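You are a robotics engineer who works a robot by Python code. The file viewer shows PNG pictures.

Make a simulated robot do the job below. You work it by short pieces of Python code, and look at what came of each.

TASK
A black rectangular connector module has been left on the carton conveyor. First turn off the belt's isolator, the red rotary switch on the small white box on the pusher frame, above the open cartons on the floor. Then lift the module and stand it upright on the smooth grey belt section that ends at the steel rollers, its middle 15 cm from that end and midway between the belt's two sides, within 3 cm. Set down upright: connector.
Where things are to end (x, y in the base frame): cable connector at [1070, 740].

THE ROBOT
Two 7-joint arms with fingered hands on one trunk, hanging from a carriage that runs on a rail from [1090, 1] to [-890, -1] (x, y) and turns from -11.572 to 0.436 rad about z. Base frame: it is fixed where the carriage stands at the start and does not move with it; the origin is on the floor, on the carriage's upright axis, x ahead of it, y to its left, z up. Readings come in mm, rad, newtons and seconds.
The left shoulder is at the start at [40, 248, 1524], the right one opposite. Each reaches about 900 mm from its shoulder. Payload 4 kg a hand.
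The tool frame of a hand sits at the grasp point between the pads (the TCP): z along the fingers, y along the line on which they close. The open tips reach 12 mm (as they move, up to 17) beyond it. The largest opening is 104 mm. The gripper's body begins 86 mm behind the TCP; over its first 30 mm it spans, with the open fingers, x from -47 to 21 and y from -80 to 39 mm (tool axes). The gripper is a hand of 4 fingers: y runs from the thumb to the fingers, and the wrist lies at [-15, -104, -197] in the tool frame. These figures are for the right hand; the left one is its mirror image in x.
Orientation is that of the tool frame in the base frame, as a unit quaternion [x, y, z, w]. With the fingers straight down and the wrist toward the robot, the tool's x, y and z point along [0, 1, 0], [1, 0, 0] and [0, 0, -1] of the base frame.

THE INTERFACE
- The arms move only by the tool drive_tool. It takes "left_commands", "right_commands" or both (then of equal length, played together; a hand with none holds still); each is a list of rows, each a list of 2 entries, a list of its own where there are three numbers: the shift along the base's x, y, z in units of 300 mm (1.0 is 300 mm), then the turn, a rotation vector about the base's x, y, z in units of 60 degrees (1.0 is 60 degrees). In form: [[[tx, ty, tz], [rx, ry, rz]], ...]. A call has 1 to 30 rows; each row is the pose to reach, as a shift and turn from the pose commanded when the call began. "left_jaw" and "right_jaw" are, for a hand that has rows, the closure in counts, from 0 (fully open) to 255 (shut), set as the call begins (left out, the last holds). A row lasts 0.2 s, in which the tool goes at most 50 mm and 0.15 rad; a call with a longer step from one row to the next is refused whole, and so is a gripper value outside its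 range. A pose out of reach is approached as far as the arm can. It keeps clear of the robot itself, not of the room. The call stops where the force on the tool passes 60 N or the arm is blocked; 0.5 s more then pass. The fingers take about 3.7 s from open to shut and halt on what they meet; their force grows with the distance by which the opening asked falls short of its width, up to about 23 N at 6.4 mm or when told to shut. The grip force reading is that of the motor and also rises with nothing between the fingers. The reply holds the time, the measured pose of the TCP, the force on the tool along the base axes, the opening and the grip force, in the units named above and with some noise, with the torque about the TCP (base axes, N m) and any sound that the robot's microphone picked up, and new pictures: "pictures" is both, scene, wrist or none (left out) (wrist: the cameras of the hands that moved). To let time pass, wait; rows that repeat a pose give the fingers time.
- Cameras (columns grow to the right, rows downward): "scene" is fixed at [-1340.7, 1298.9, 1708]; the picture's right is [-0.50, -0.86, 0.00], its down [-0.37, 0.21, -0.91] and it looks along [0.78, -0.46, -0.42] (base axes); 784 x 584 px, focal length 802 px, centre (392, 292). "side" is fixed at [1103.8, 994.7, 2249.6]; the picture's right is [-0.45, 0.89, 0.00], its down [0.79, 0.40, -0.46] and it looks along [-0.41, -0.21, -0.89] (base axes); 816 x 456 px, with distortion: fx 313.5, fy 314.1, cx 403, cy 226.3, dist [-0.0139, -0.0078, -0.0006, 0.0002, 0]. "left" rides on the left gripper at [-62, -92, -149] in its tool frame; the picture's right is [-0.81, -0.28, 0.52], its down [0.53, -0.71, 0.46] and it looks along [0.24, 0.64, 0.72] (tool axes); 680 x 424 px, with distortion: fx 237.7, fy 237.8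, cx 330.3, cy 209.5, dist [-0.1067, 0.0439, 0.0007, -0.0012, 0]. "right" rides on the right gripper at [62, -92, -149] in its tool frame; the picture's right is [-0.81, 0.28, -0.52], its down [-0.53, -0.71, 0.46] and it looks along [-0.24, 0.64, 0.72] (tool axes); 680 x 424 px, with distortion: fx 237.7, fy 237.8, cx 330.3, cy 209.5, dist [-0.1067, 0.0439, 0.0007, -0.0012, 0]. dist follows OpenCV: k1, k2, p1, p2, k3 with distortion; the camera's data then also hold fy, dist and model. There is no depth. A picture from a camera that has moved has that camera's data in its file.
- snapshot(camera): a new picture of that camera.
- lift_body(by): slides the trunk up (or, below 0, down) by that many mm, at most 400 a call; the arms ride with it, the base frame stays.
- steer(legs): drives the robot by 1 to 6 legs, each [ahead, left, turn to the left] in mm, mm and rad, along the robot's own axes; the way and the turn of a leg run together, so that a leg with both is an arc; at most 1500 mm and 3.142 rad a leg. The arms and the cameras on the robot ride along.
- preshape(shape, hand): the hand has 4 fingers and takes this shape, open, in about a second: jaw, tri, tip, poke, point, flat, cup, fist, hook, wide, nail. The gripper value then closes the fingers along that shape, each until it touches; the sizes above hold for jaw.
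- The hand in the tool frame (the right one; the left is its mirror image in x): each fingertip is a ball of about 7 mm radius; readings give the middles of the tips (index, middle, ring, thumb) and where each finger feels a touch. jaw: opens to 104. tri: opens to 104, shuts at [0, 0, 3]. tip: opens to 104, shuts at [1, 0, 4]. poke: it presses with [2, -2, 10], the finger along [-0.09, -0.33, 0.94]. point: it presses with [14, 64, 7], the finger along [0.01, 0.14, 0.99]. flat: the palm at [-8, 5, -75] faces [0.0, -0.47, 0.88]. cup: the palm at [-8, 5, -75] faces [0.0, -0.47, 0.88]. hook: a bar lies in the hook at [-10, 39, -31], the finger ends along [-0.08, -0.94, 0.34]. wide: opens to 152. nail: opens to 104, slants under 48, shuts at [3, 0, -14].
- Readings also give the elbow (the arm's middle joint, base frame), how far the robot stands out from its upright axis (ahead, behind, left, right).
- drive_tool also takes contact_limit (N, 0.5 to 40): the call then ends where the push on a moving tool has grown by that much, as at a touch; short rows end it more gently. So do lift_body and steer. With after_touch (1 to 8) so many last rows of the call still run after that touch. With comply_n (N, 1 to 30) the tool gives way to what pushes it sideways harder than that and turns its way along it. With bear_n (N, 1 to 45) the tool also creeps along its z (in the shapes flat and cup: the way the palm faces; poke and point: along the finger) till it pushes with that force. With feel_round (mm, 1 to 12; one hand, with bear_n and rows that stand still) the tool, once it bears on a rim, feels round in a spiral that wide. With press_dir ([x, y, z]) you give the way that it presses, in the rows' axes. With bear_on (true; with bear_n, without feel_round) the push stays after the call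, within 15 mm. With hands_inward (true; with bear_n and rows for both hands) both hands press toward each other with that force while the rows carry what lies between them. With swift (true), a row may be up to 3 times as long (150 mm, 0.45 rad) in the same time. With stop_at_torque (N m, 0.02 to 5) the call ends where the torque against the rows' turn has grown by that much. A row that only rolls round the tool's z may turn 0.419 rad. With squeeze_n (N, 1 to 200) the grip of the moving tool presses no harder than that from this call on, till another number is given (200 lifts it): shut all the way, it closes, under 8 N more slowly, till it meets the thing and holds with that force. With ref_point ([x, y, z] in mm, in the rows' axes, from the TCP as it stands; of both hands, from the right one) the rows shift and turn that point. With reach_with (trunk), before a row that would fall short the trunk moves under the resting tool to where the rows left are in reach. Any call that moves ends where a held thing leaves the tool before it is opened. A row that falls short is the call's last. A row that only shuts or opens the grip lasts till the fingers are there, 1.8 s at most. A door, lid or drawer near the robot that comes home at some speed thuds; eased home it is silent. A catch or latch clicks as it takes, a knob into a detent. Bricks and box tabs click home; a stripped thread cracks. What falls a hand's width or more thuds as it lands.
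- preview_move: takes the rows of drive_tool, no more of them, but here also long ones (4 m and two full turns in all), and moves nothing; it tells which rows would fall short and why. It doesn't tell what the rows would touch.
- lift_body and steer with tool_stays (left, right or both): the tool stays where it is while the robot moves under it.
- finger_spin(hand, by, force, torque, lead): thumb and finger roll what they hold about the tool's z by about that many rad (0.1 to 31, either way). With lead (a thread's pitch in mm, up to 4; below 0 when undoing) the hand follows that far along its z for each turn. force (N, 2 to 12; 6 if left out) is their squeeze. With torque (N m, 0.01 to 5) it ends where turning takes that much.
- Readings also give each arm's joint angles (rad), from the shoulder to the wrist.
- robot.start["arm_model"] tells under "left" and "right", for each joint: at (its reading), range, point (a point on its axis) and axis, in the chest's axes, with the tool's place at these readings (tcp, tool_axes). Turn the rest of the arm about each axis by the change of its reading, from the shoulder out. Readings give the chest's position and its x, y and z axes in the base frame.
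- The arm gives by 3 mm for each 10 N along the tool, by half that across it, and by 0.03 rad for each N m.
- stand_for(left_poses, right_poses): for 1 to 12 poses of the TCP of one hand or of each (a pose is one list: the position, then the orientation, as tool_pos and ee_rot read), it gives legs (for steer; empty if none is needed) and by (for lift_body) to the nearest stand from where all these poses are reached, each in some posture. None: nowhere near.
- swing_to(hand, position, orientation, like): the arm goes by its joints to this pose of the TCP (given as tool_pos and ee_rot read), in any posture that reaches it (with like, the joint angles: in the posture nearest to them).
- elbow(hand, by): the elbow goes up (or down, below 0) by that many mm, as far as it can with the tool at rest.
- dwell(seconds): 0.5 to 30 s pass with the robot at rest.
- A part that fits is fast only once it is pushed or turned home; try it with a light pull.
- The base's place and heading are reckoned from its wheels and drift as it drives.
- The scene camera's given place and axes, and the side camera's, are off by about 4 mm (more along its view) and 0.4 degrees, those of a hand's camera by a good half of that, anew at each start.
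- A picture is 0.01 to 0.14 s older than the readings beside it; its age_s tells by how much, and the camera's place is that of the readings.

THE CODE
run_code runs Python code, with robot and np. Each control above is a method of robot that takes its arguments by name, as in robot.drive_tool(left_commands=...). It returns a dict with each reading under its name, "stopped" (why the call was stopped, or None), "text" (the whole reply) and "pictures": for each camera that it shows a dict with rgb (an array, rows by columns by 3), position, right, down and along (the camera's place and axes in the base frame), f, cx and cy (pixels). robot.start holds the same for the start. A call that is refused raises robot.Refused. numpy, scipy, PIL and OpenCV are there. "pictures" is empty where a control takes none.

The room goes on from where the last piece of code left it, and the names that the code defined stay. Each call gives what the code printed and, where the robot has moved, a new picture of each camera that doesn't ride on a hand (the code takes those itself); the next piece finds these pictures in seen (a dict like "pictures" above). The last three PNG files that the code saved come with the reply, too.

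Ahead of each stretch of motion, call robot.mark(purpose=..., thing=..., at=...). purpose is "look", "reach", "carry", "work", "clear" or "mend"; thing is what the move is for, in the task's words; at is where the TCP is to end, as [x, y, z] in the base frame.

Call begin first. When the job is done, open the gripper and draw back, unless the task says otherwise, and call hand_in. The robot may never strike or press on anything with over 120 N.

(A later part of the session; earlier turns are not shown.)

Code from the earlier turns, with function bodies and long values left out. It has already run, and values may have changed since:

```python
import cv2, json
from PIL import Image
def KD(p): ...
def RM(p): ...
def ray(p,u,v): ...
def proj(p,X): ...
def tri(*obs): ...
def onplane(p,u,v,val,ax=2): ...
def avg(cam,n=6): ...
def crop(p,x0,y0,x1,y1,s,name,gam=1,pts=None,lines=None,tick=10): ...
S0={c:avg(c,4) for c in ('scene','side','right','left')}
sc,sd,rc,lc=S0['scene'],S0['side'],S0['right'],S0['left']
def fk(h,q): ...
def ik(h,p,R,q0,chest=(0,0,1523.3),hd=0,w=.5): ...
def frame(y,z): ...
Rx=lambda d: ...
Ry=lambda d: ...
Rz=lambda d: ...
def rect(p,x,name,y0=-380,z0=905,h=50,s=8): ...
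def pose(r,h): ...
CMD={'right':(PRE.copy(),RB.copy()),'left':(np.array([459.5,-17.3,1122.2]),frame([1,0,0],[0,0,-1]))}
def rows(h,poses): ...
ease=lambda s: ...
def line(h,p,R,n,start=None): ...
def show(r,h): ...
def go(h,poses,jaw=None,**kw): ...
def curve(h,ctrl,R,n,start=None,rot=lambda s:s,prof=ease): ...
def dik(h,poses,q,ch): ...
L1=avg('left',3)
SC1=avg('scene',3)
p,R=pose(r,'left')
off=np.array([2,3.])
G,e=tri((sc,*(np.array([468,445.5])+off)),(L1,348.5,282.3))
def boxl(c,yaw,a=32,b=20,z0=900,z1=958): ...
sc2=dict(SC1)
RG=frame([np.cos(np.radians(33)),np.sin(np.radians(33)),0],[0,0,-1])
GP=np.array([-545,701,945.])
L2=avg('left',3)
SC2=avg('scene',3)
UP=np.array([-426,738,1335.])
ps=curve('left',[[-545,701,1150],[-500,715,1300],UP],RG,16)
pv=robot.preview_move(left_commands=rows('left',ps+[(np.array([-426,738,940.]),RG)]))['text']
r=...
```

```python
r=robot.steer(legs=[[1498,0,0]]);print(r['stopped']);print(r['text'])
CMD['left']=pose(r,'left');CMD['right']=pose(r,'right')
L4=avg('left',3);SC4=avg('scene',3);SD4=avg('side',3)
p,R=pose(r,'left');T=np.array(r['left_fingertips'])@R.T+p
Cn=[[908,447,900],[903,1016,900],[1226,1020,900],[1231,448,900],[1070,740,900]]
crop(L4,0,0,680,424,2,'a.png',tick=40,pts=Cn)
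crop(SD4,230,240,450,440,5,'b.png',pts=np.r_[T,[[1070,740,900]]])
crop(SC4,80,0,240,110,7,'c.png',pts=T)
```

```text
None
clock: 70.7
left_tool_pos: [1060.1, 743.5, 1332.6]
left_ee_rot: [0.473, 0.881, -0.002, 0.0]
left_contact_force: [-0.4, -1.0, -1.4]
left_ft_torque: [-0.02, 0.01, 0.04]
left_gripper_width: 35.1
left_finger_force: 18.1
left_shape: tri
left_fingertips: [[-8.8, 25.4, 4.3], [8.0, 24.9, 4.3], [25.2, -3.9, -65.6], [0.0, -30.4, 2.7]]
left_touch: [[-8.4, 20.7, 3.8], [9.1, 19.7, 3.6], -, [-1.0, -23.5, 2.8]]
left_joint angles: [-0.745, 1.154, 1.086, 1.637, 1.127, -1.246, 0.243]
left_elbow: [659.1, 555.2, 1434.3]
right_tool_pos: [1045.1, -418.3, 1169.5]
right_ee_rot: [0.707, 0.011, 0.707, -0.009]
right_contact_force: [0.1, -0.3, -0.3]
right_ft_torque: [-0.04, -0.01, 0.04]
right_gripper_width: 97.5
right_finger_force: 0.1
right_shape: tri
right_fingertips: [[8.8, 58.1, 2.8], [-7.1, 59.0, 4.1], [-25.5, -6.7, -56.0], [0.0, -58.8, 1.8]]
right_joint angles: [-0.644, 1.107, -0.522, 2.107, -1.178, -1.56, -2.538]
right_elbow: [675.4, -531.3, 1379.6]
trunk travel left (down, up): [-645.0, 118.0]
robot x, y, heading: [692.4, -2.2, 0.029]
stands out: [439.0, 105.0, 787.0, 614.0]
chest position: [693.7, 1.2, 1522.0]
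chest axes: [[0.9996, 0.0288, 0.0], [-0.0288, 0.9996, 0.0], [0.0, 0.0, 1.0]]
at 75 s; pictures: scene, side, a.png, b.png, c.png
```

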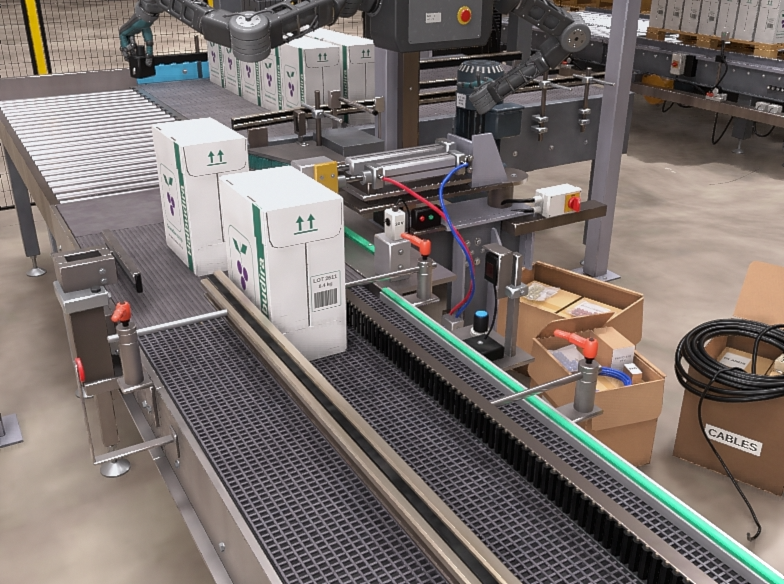

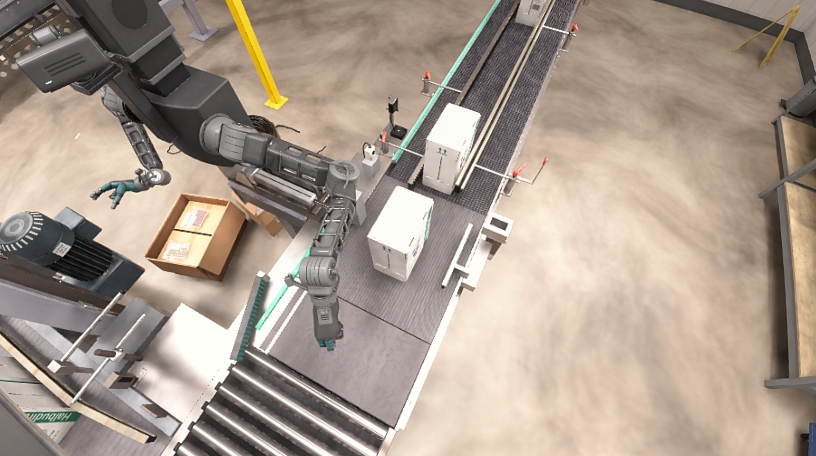

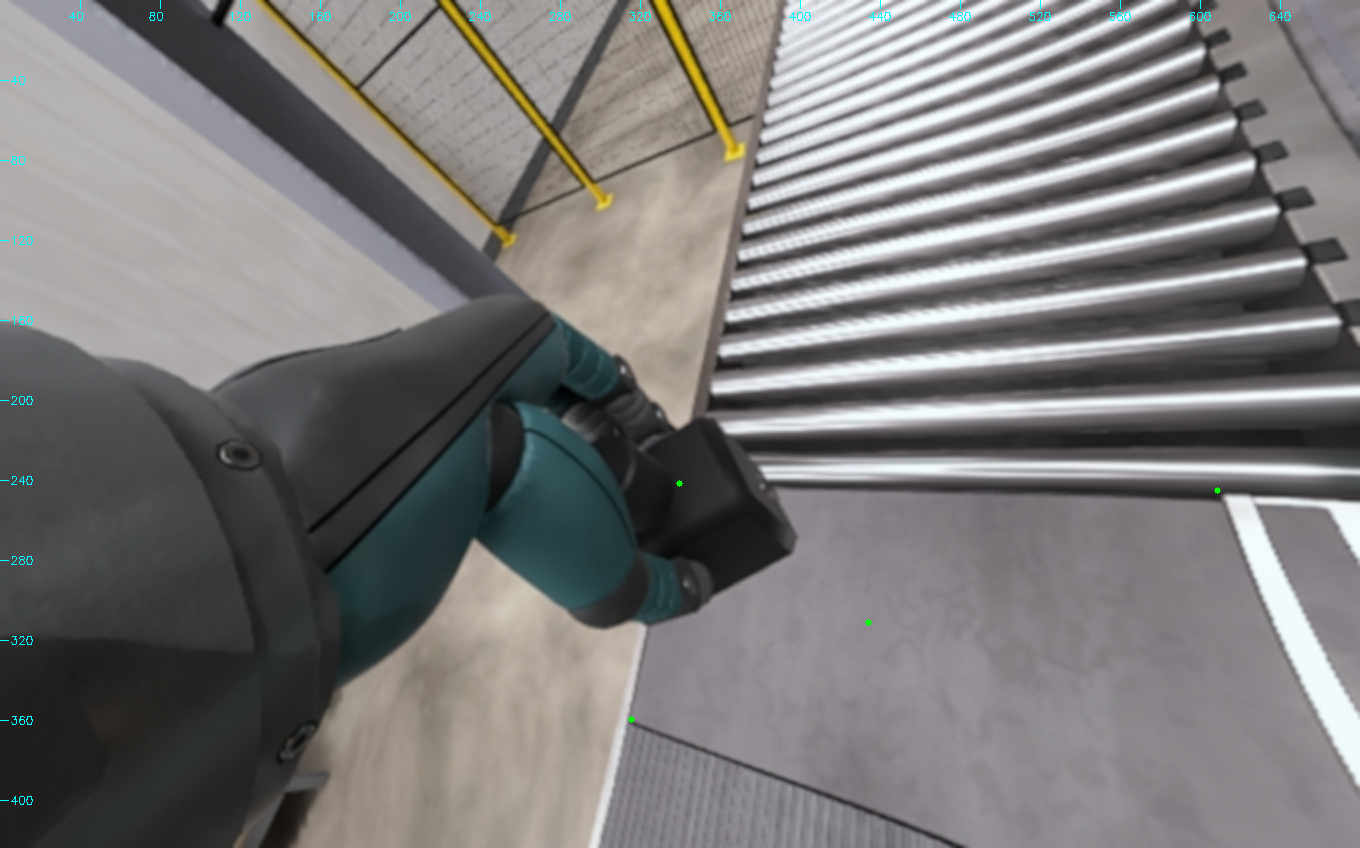

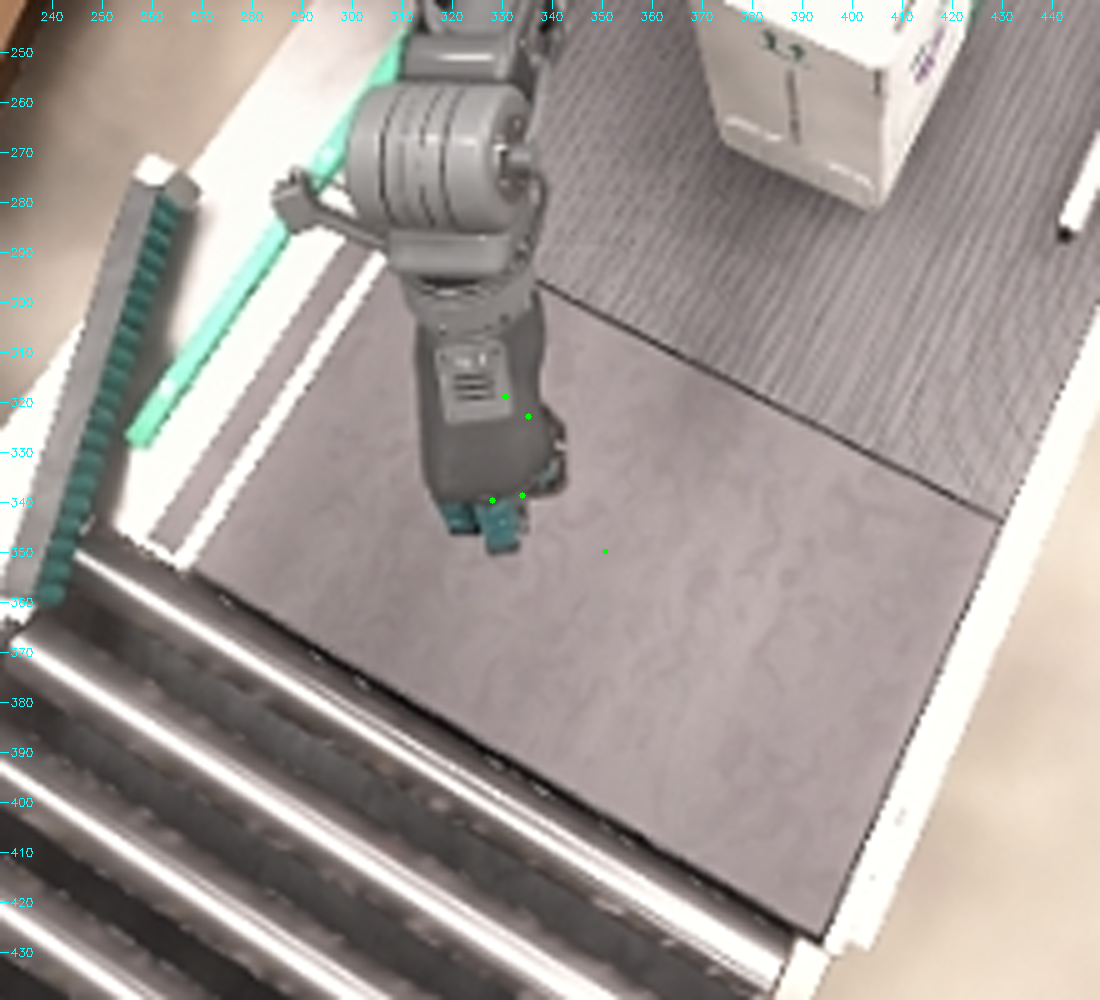

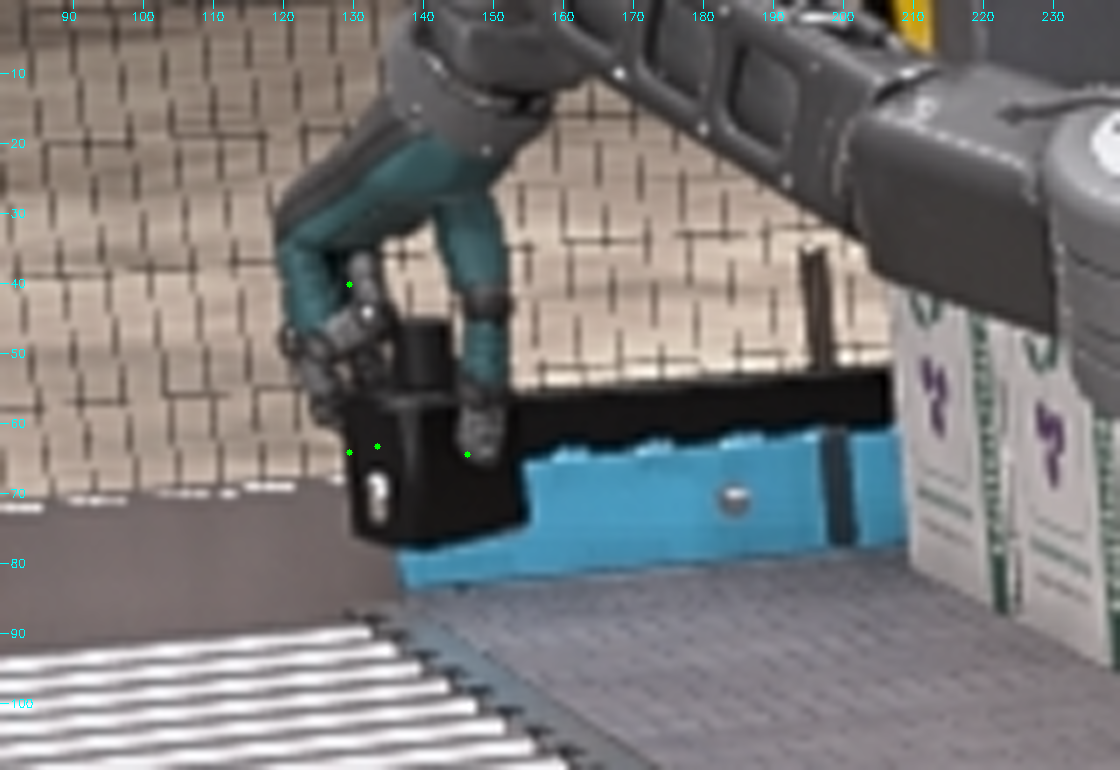

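```python
for n,q in (('end inner',(611,248.5)),('end mid',(500,246.5)),('end',(392,244)),('outer',(315.5,361)),('outer2',(324,315)),('inner',(637,315)),('inner2',(678,392))):
    print(n,onplane(L4,*q,901).round(1))
crop(L4,240,150,460,350,5,'a.png',gam=.6)
crop(L4,540,210,680,300,8,'b.png')
print(robot.preview_move(left_commands=rows('left',[(np.array([1072,738,935.]),RG)]))['text'])
```

```text
end inner [1223.9  446.9  901. ]
end mid [1221.   609.4  901. ]
end [1221.2  854.3  901. ]
outer [ 899.3 1012.6  901. ]
outer2 [1012.2 1017.3  901. ]
inner [1117.4  447.   901. ]
inner2 [1030.9  446.1  901. ]
every row is in reach
left fingertips at the last pose, as now bent (base frame): [[1097.0, 743.0, 932.0], [1087.0, 758.0, 932.0], [1054.0, 756.0, 1002.0], [1047.0, 721.0, 933.0]]
at 77 s; pictures: scene, side, a.png, b.png
```

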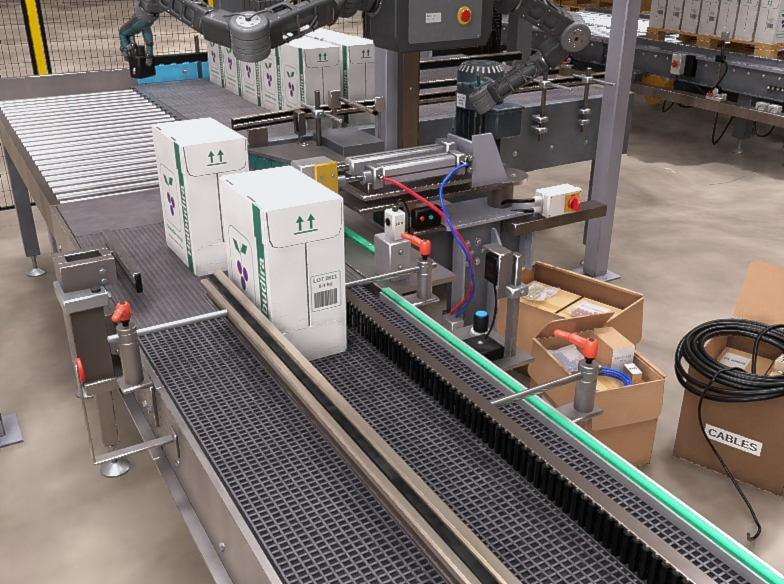

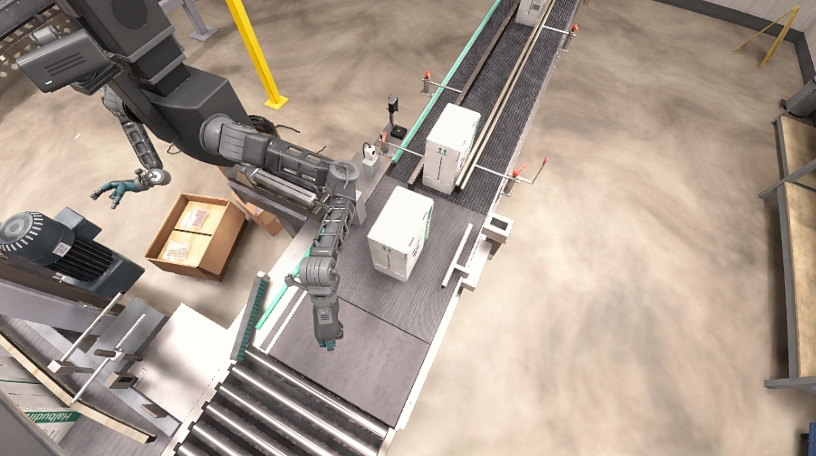

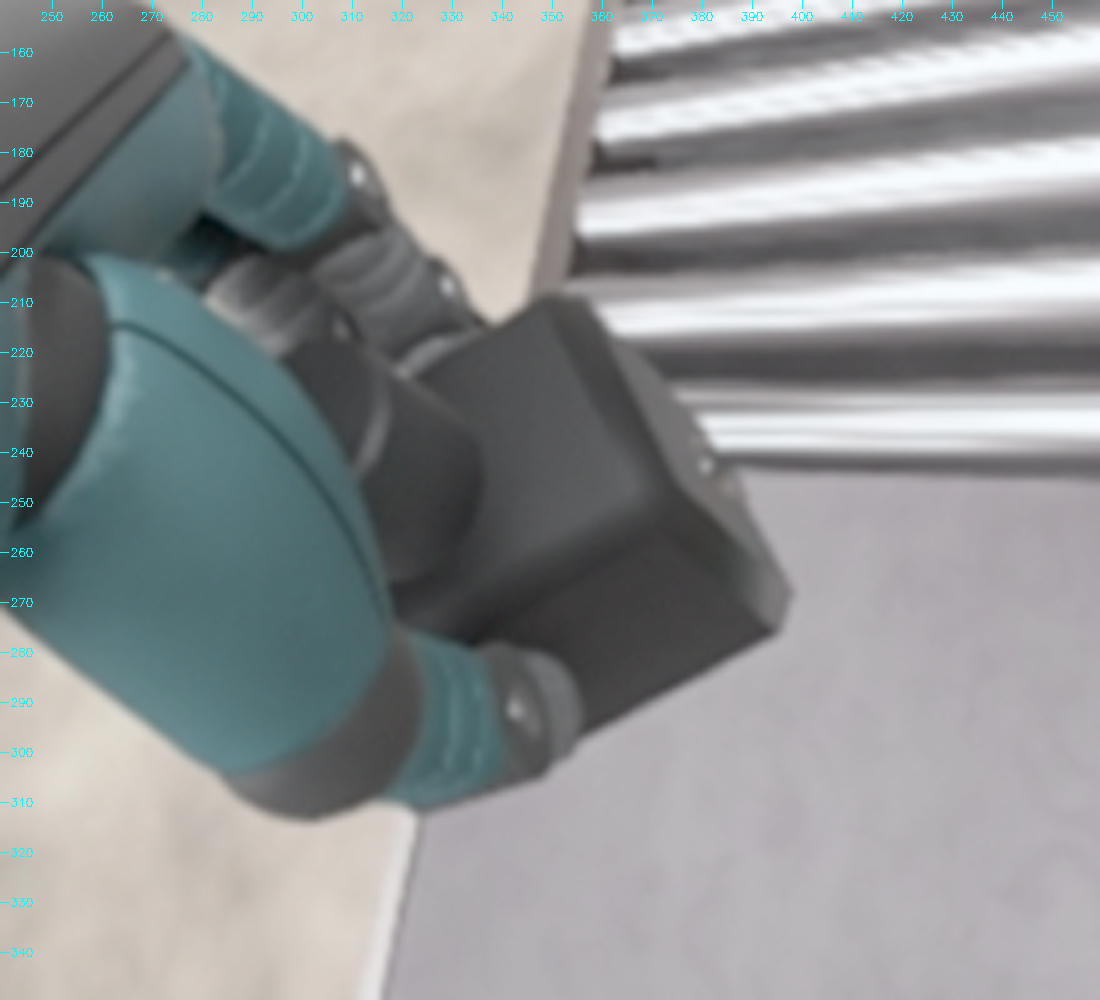

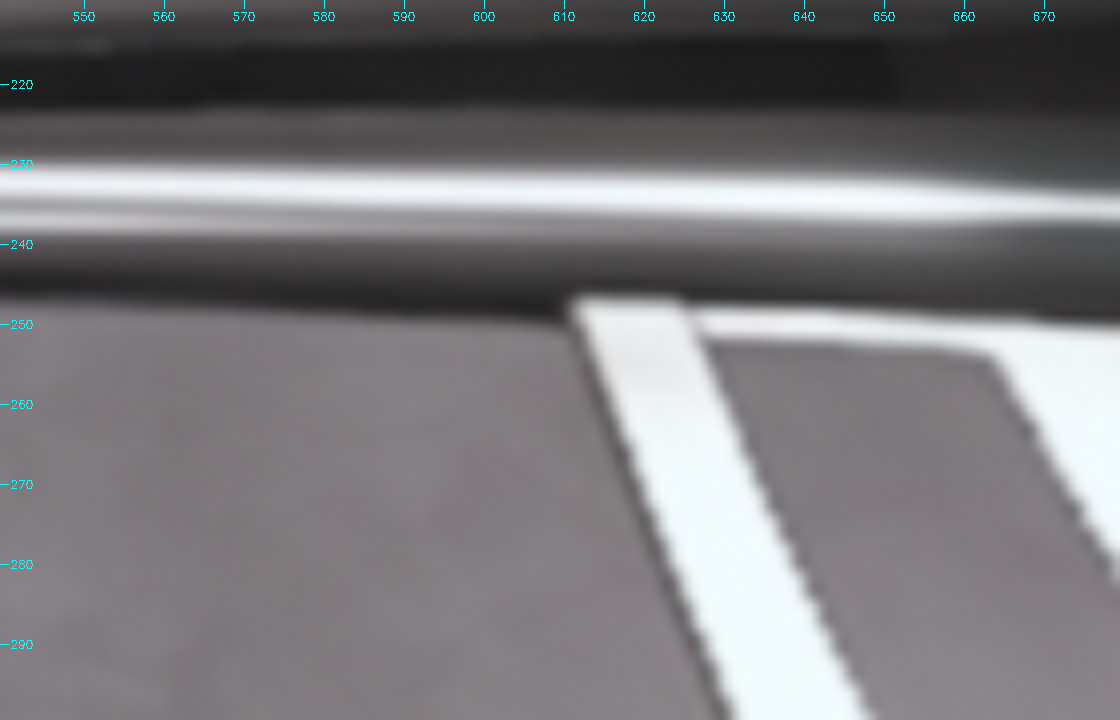

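```python
RP=frame([np.cos(np.radians(33.5)),np.sin(np.radians(33.5)),0],[0,0,-1])
robot.mark(purpose="carry",thing="black connector module",at=[1073,737,943])
r=go('left',line('left',[1073,737,957],RP,14))
if r['stopped'] is None:
    r=go('left',[(np.array([1073,737,z]),RP) for z in np.arange(955,933,-2.)],contact_limit=3)
L5=avg('left',3);SD5=avg('side',3)
crop(L5,0,0,680,424,2,'a.png',tick=40)
crop(L5,240,150,460,350,5,'b.png',gam=.6)
```

```text
stopped: None clock 81.2
left_tool_pos: [1074.4, 734.9, 957.1]
left_ee_rot: [0.473, 0.881, 0.0, 0.001]
left_contact_force: [0.0, 0.3, -1.8]
left_ft_torque: [0.04, -0.03, -0.01]
left_gripper_width: 35.8
left_finger_force: 18.1
left_shape: tri
left_fingertips: [[-8.8, 25.4, 4.3], [8.0, 24.9, 4.3], [25.2, -3.9, -65.6], [0.0, -30.4, 2.7]]
left_touch: [[-9.4, 19.9, 3.7], [8.9, 19.7, 3.8], -, [0.5, -24.3, 2.7]]
left_joint angles: [-0.11, 0.939, -0.054, 0.97, 1.037, -0.45, 0.103]
left_elbow: [727.8, 510.1, 1327.4]
left joints allow a turn about the tool's z of: [0.0, 0.0]
trunk travel left (down, up): [-645.0, 118.0]
robot x, y, heading: [692.6, -2.2, 0.029]
stands out: [453.0, 105.0, 779.0, 614.0]
chest position: [694.0, 1.1, 1521.9]
stopped: stopped in row 9 (left hand): the force on the tool changed by as much as was asked; the commanded pose now lies on the row's line, as far along as the tool got clock 83.7
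left_tool_pos: [1072.4, 735.2, 944.8]
left_ee_rot: [0.473, 0.881, 0.0, 0.0]
left_contact_force: [-0.6, -0.5, -1.0]
left_ft_torque: [0.01, 0.05, 0.03]
left_gripper_width: 35.8
left_finger_force: 17.7
left_shape: tri
left_fingertips: [[-8.8, 25.4, 4.3], [8.0, 24.9, 4.3], [25.2, -3.9, -65.6], [0.0, -30.4, 2.7]]
left_touch: [[-9.4, 20.4, 3.5], [8.1, 20.6, 4.3], -, [0.1, -24.0, 2.2]]
left_joint angles: [-0.075, 0.915, -0.072, 0.918, 1.061, -0.429, 0.049]
left_elbow: [736.8, 504.8, 1322.8]
left joints allow a turn about the tool's z of: [0.0, 0.0]
trunk travel left (down, up): [-645.0, 118.0]
robot x, y, heading: [692.6, -2.2, 0.029]
stands out: [452.0, 105.0, 779.0, 614.0]
chest position: [693.9, 1.1, 1521.9]
stopped in row 9 (left hand): the force on the tool changed by as much as was asked; the commanded pose now lies on the row's line, as far along as the tool got
at 87 s; pictures: scene, side, a.png, b.png
```

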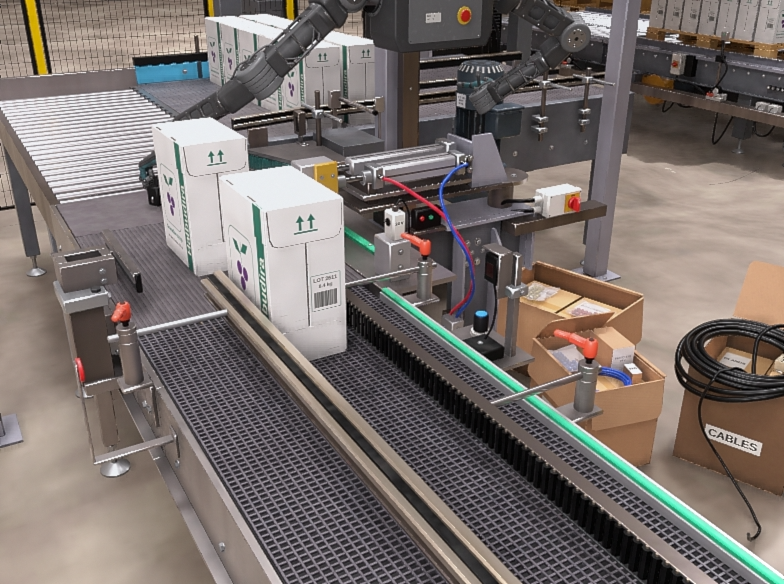

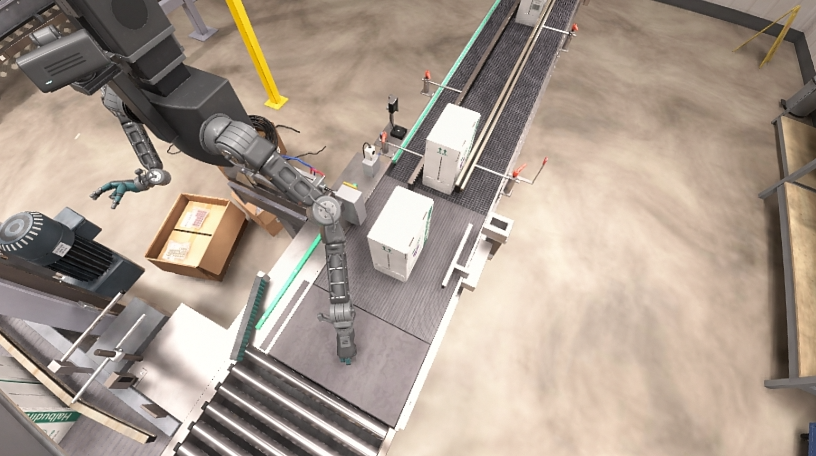

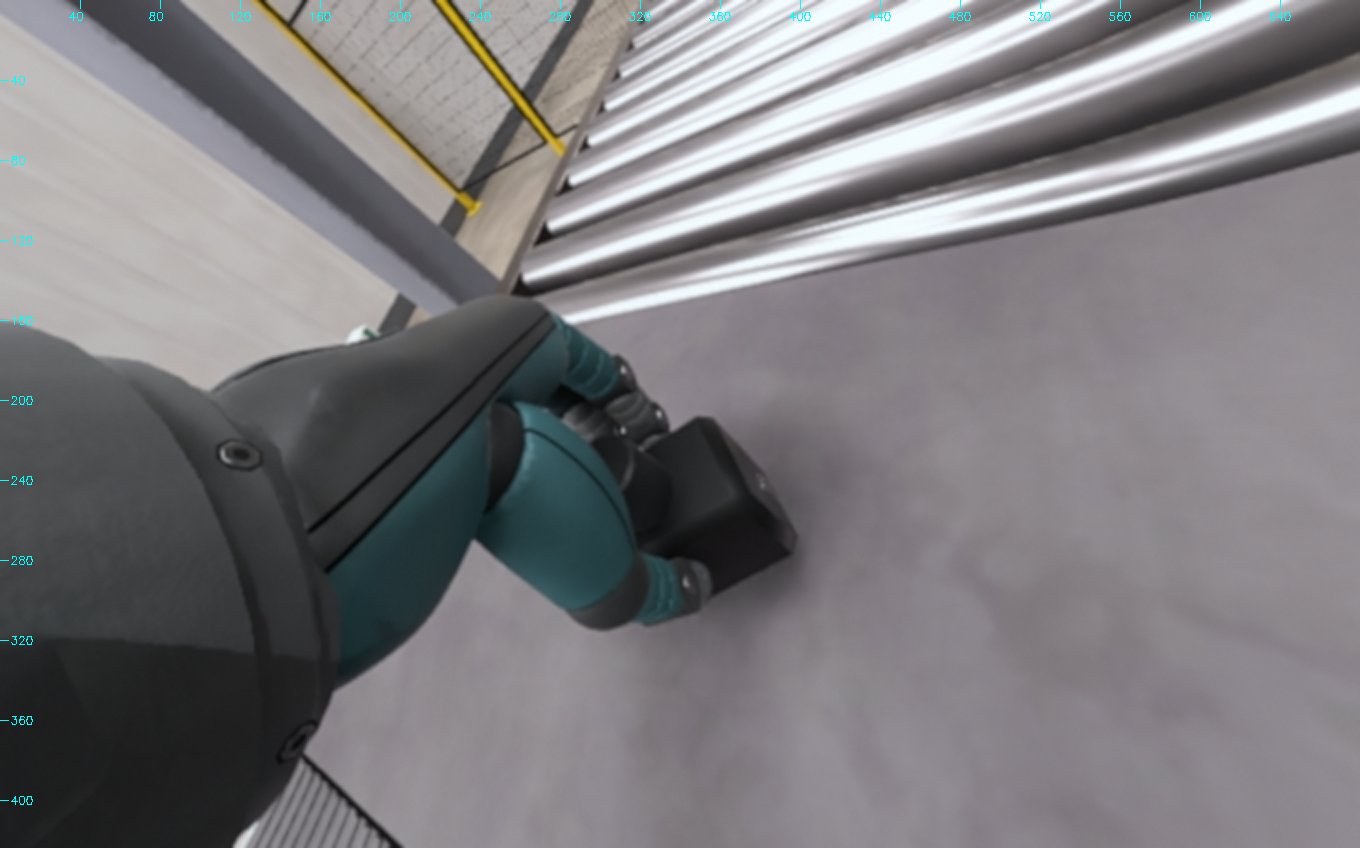

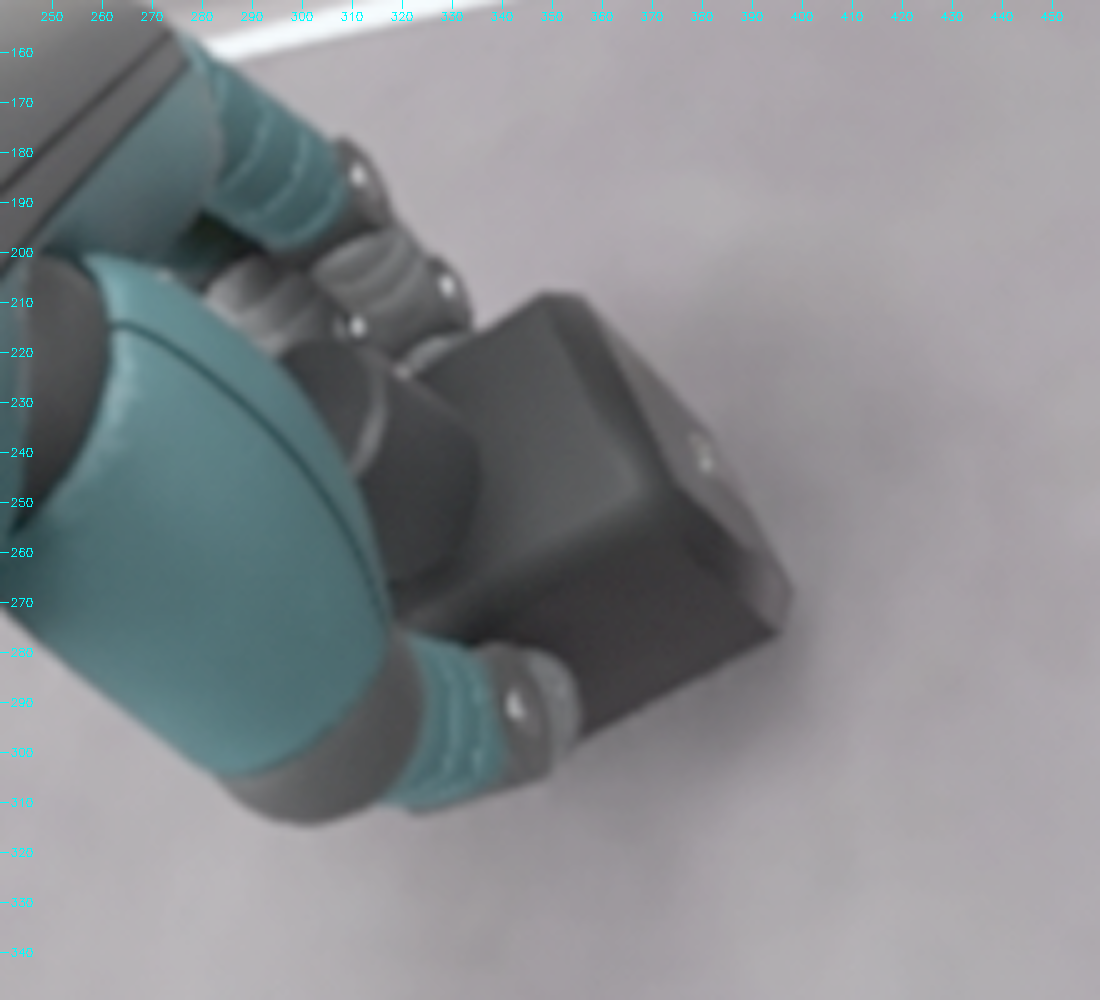

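```python
OUT=[1030,630,1150]
robot.mark(purpose="clear",thing="black connector module",at=OUT)
p0,R0=CMD['left']
r=go('left',[(p0,R0)]+curve('left',[p0+[0,0,110],p0+[0,0,170],OUT],R0,10),jaw=0)
L6=avg('left',3);SD6=avg('side',4);SC6=avg('scene',4)
crop(L6,0,0,680,424,2,'a.png',tick=40,lines=boxl([1071,734],np.radians(33.5),z0=902,z1=960))
crop(SD6,250,270,450,440,6,'b.png',pts=[[1070,740,901]])
d=np.abs(SC6['rgb'].astype(int)-S0['scene']['rgb']).max(2)
Image.fromarray(np.vstack([np.repeat(np.clip(d*3,0,255).astype(np.uint8)[...,None],3,2),cv2.resize(SC6['rgb'][175:231,515:627],None,fx=7,fy=7,interpolation=cv2.INTER_CUBIC)])).save('c.png')
```

```text
stopped: None clock 91.4
left_tool_pos: [1029.7, 631.6, 1149.8]
left_ee_rot: [0.473, 0.881, 0.0, 0.0]
left_contact_force: [-0.2, 0.2, 0.0]
left_ft_torque: [-0.03, 0.02, 0.04]
left_gripper_width: 96.2
left_finger_force: 0.2
left_shape: tri
left_fingertips: [[-8.7, 57.8, 2.5], [9.3, 58.1, 3.7], [24.8, -6.6, -56.2], [0.5, -60.7, 0.1]]
left_joint angles: [-0.836, 0.869, 0.726, 1.946, 0.749, -0.953, 0.546]
left_elbow: [593.3, 503.5, 1376.7]
left joints allow a turn about the tool's z of: [3.316, -2.443]
trunk travel left (down, up): [-645.0, 118.0]
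robot x, y, heading: [692.6, -2.2, 0.029]
stands out: [418.0, 149.0, 676.0, 614.0]
chest position: [693.9, 1.2, 1522.0]
at 97 s; pictures: scene, side, a.png, b.png, c.png
```

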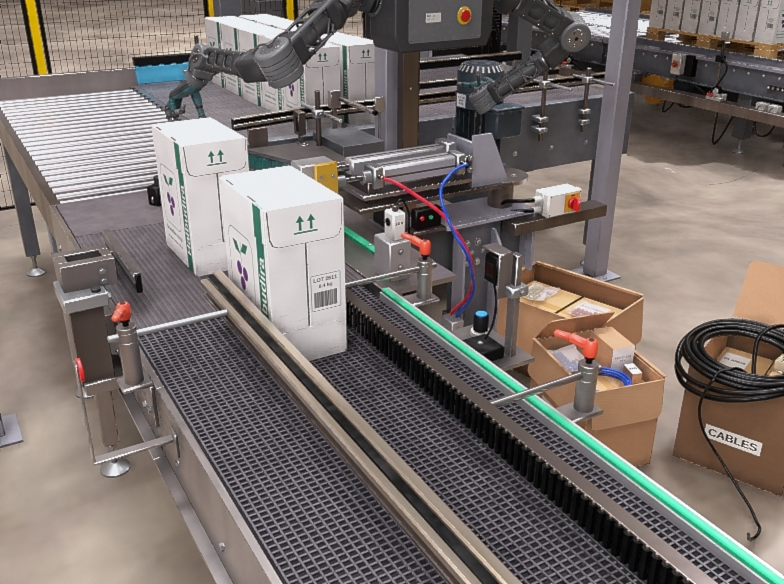

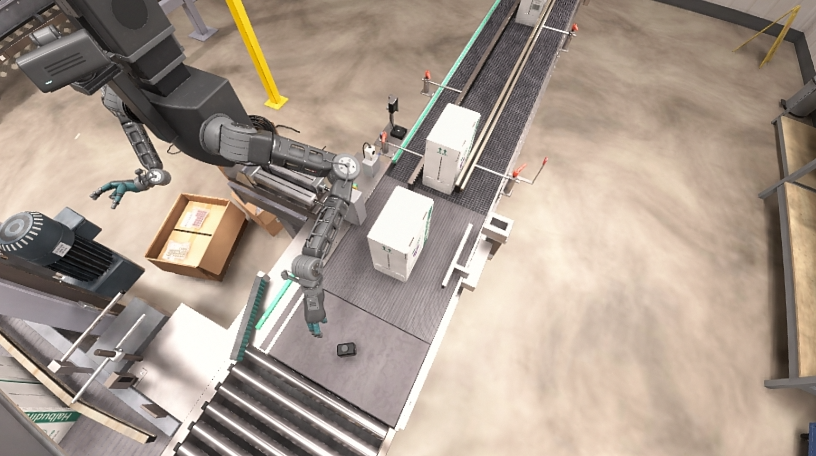

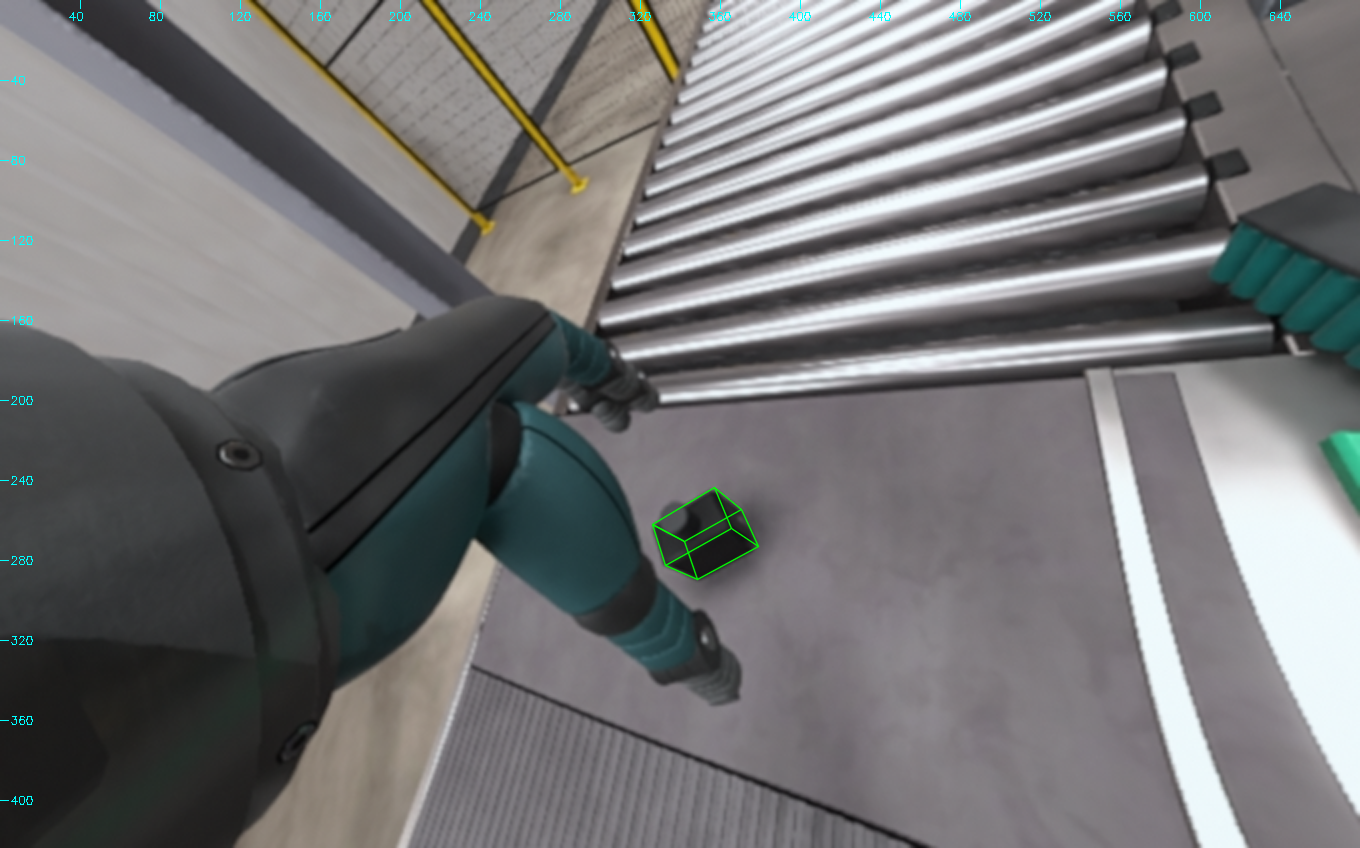

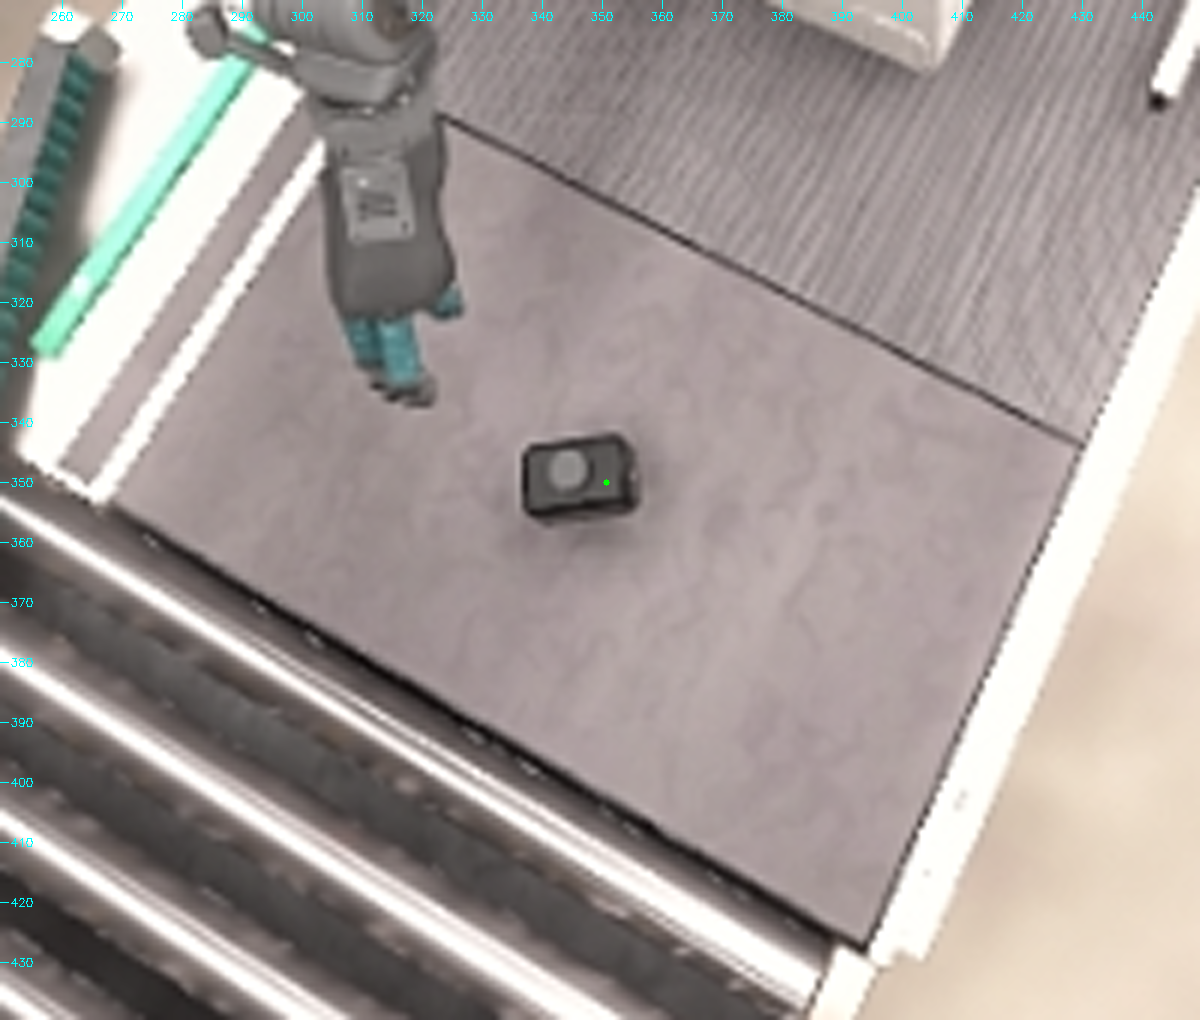

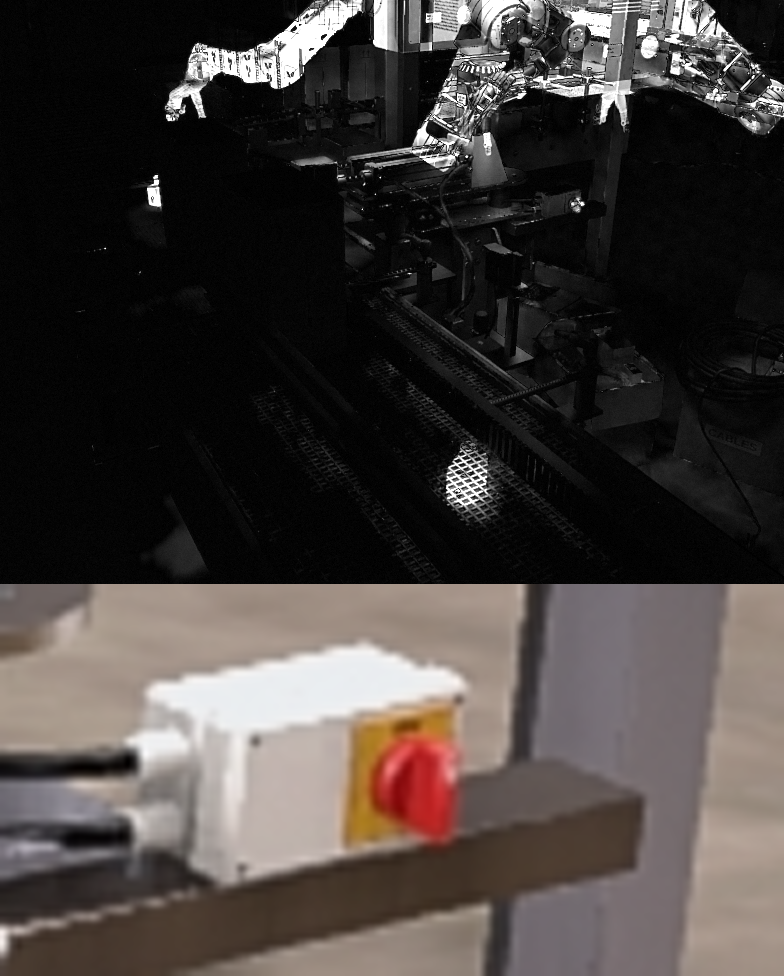

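```python
g=onplane(SD6,344.5,348,986);C=np.array([onplane(SD6,*q,901) for q in [(313,283.5),(430,343.5),(394,427),(268,352.5)]])
def dist(p,a,b): d=(b-a)[:2];v=(p-a)[:2];return abs(d[0]*v[1]-d[1]*v[0])/np.linalg.norm(d)
print('side',g,'end',dist(g,C[2],C[3]),'sides',dist(g,C[0],C[3]),dist(g,C[1],C[2]))
print('hand',onplane(L6,337,258.5,986),onplane(L6,400,198,901),onplane(L6,549,230,901),onplane(L6,236,332,901))
```

```text
side [1076.777  732.229  986.   ] end 151.55118648400293 sides 284.1659642202767 285.70328538227665
hand [1069.849  733.298  986.   ] [1222.785  673.68   901.   ] [1152.648  451.204  901.   ] [ 900.734 1015.208  901.   ]
at 97 s; pictures: none, as the robot has not moved
```

Request:
hand_in()

```text
Handed in.
```

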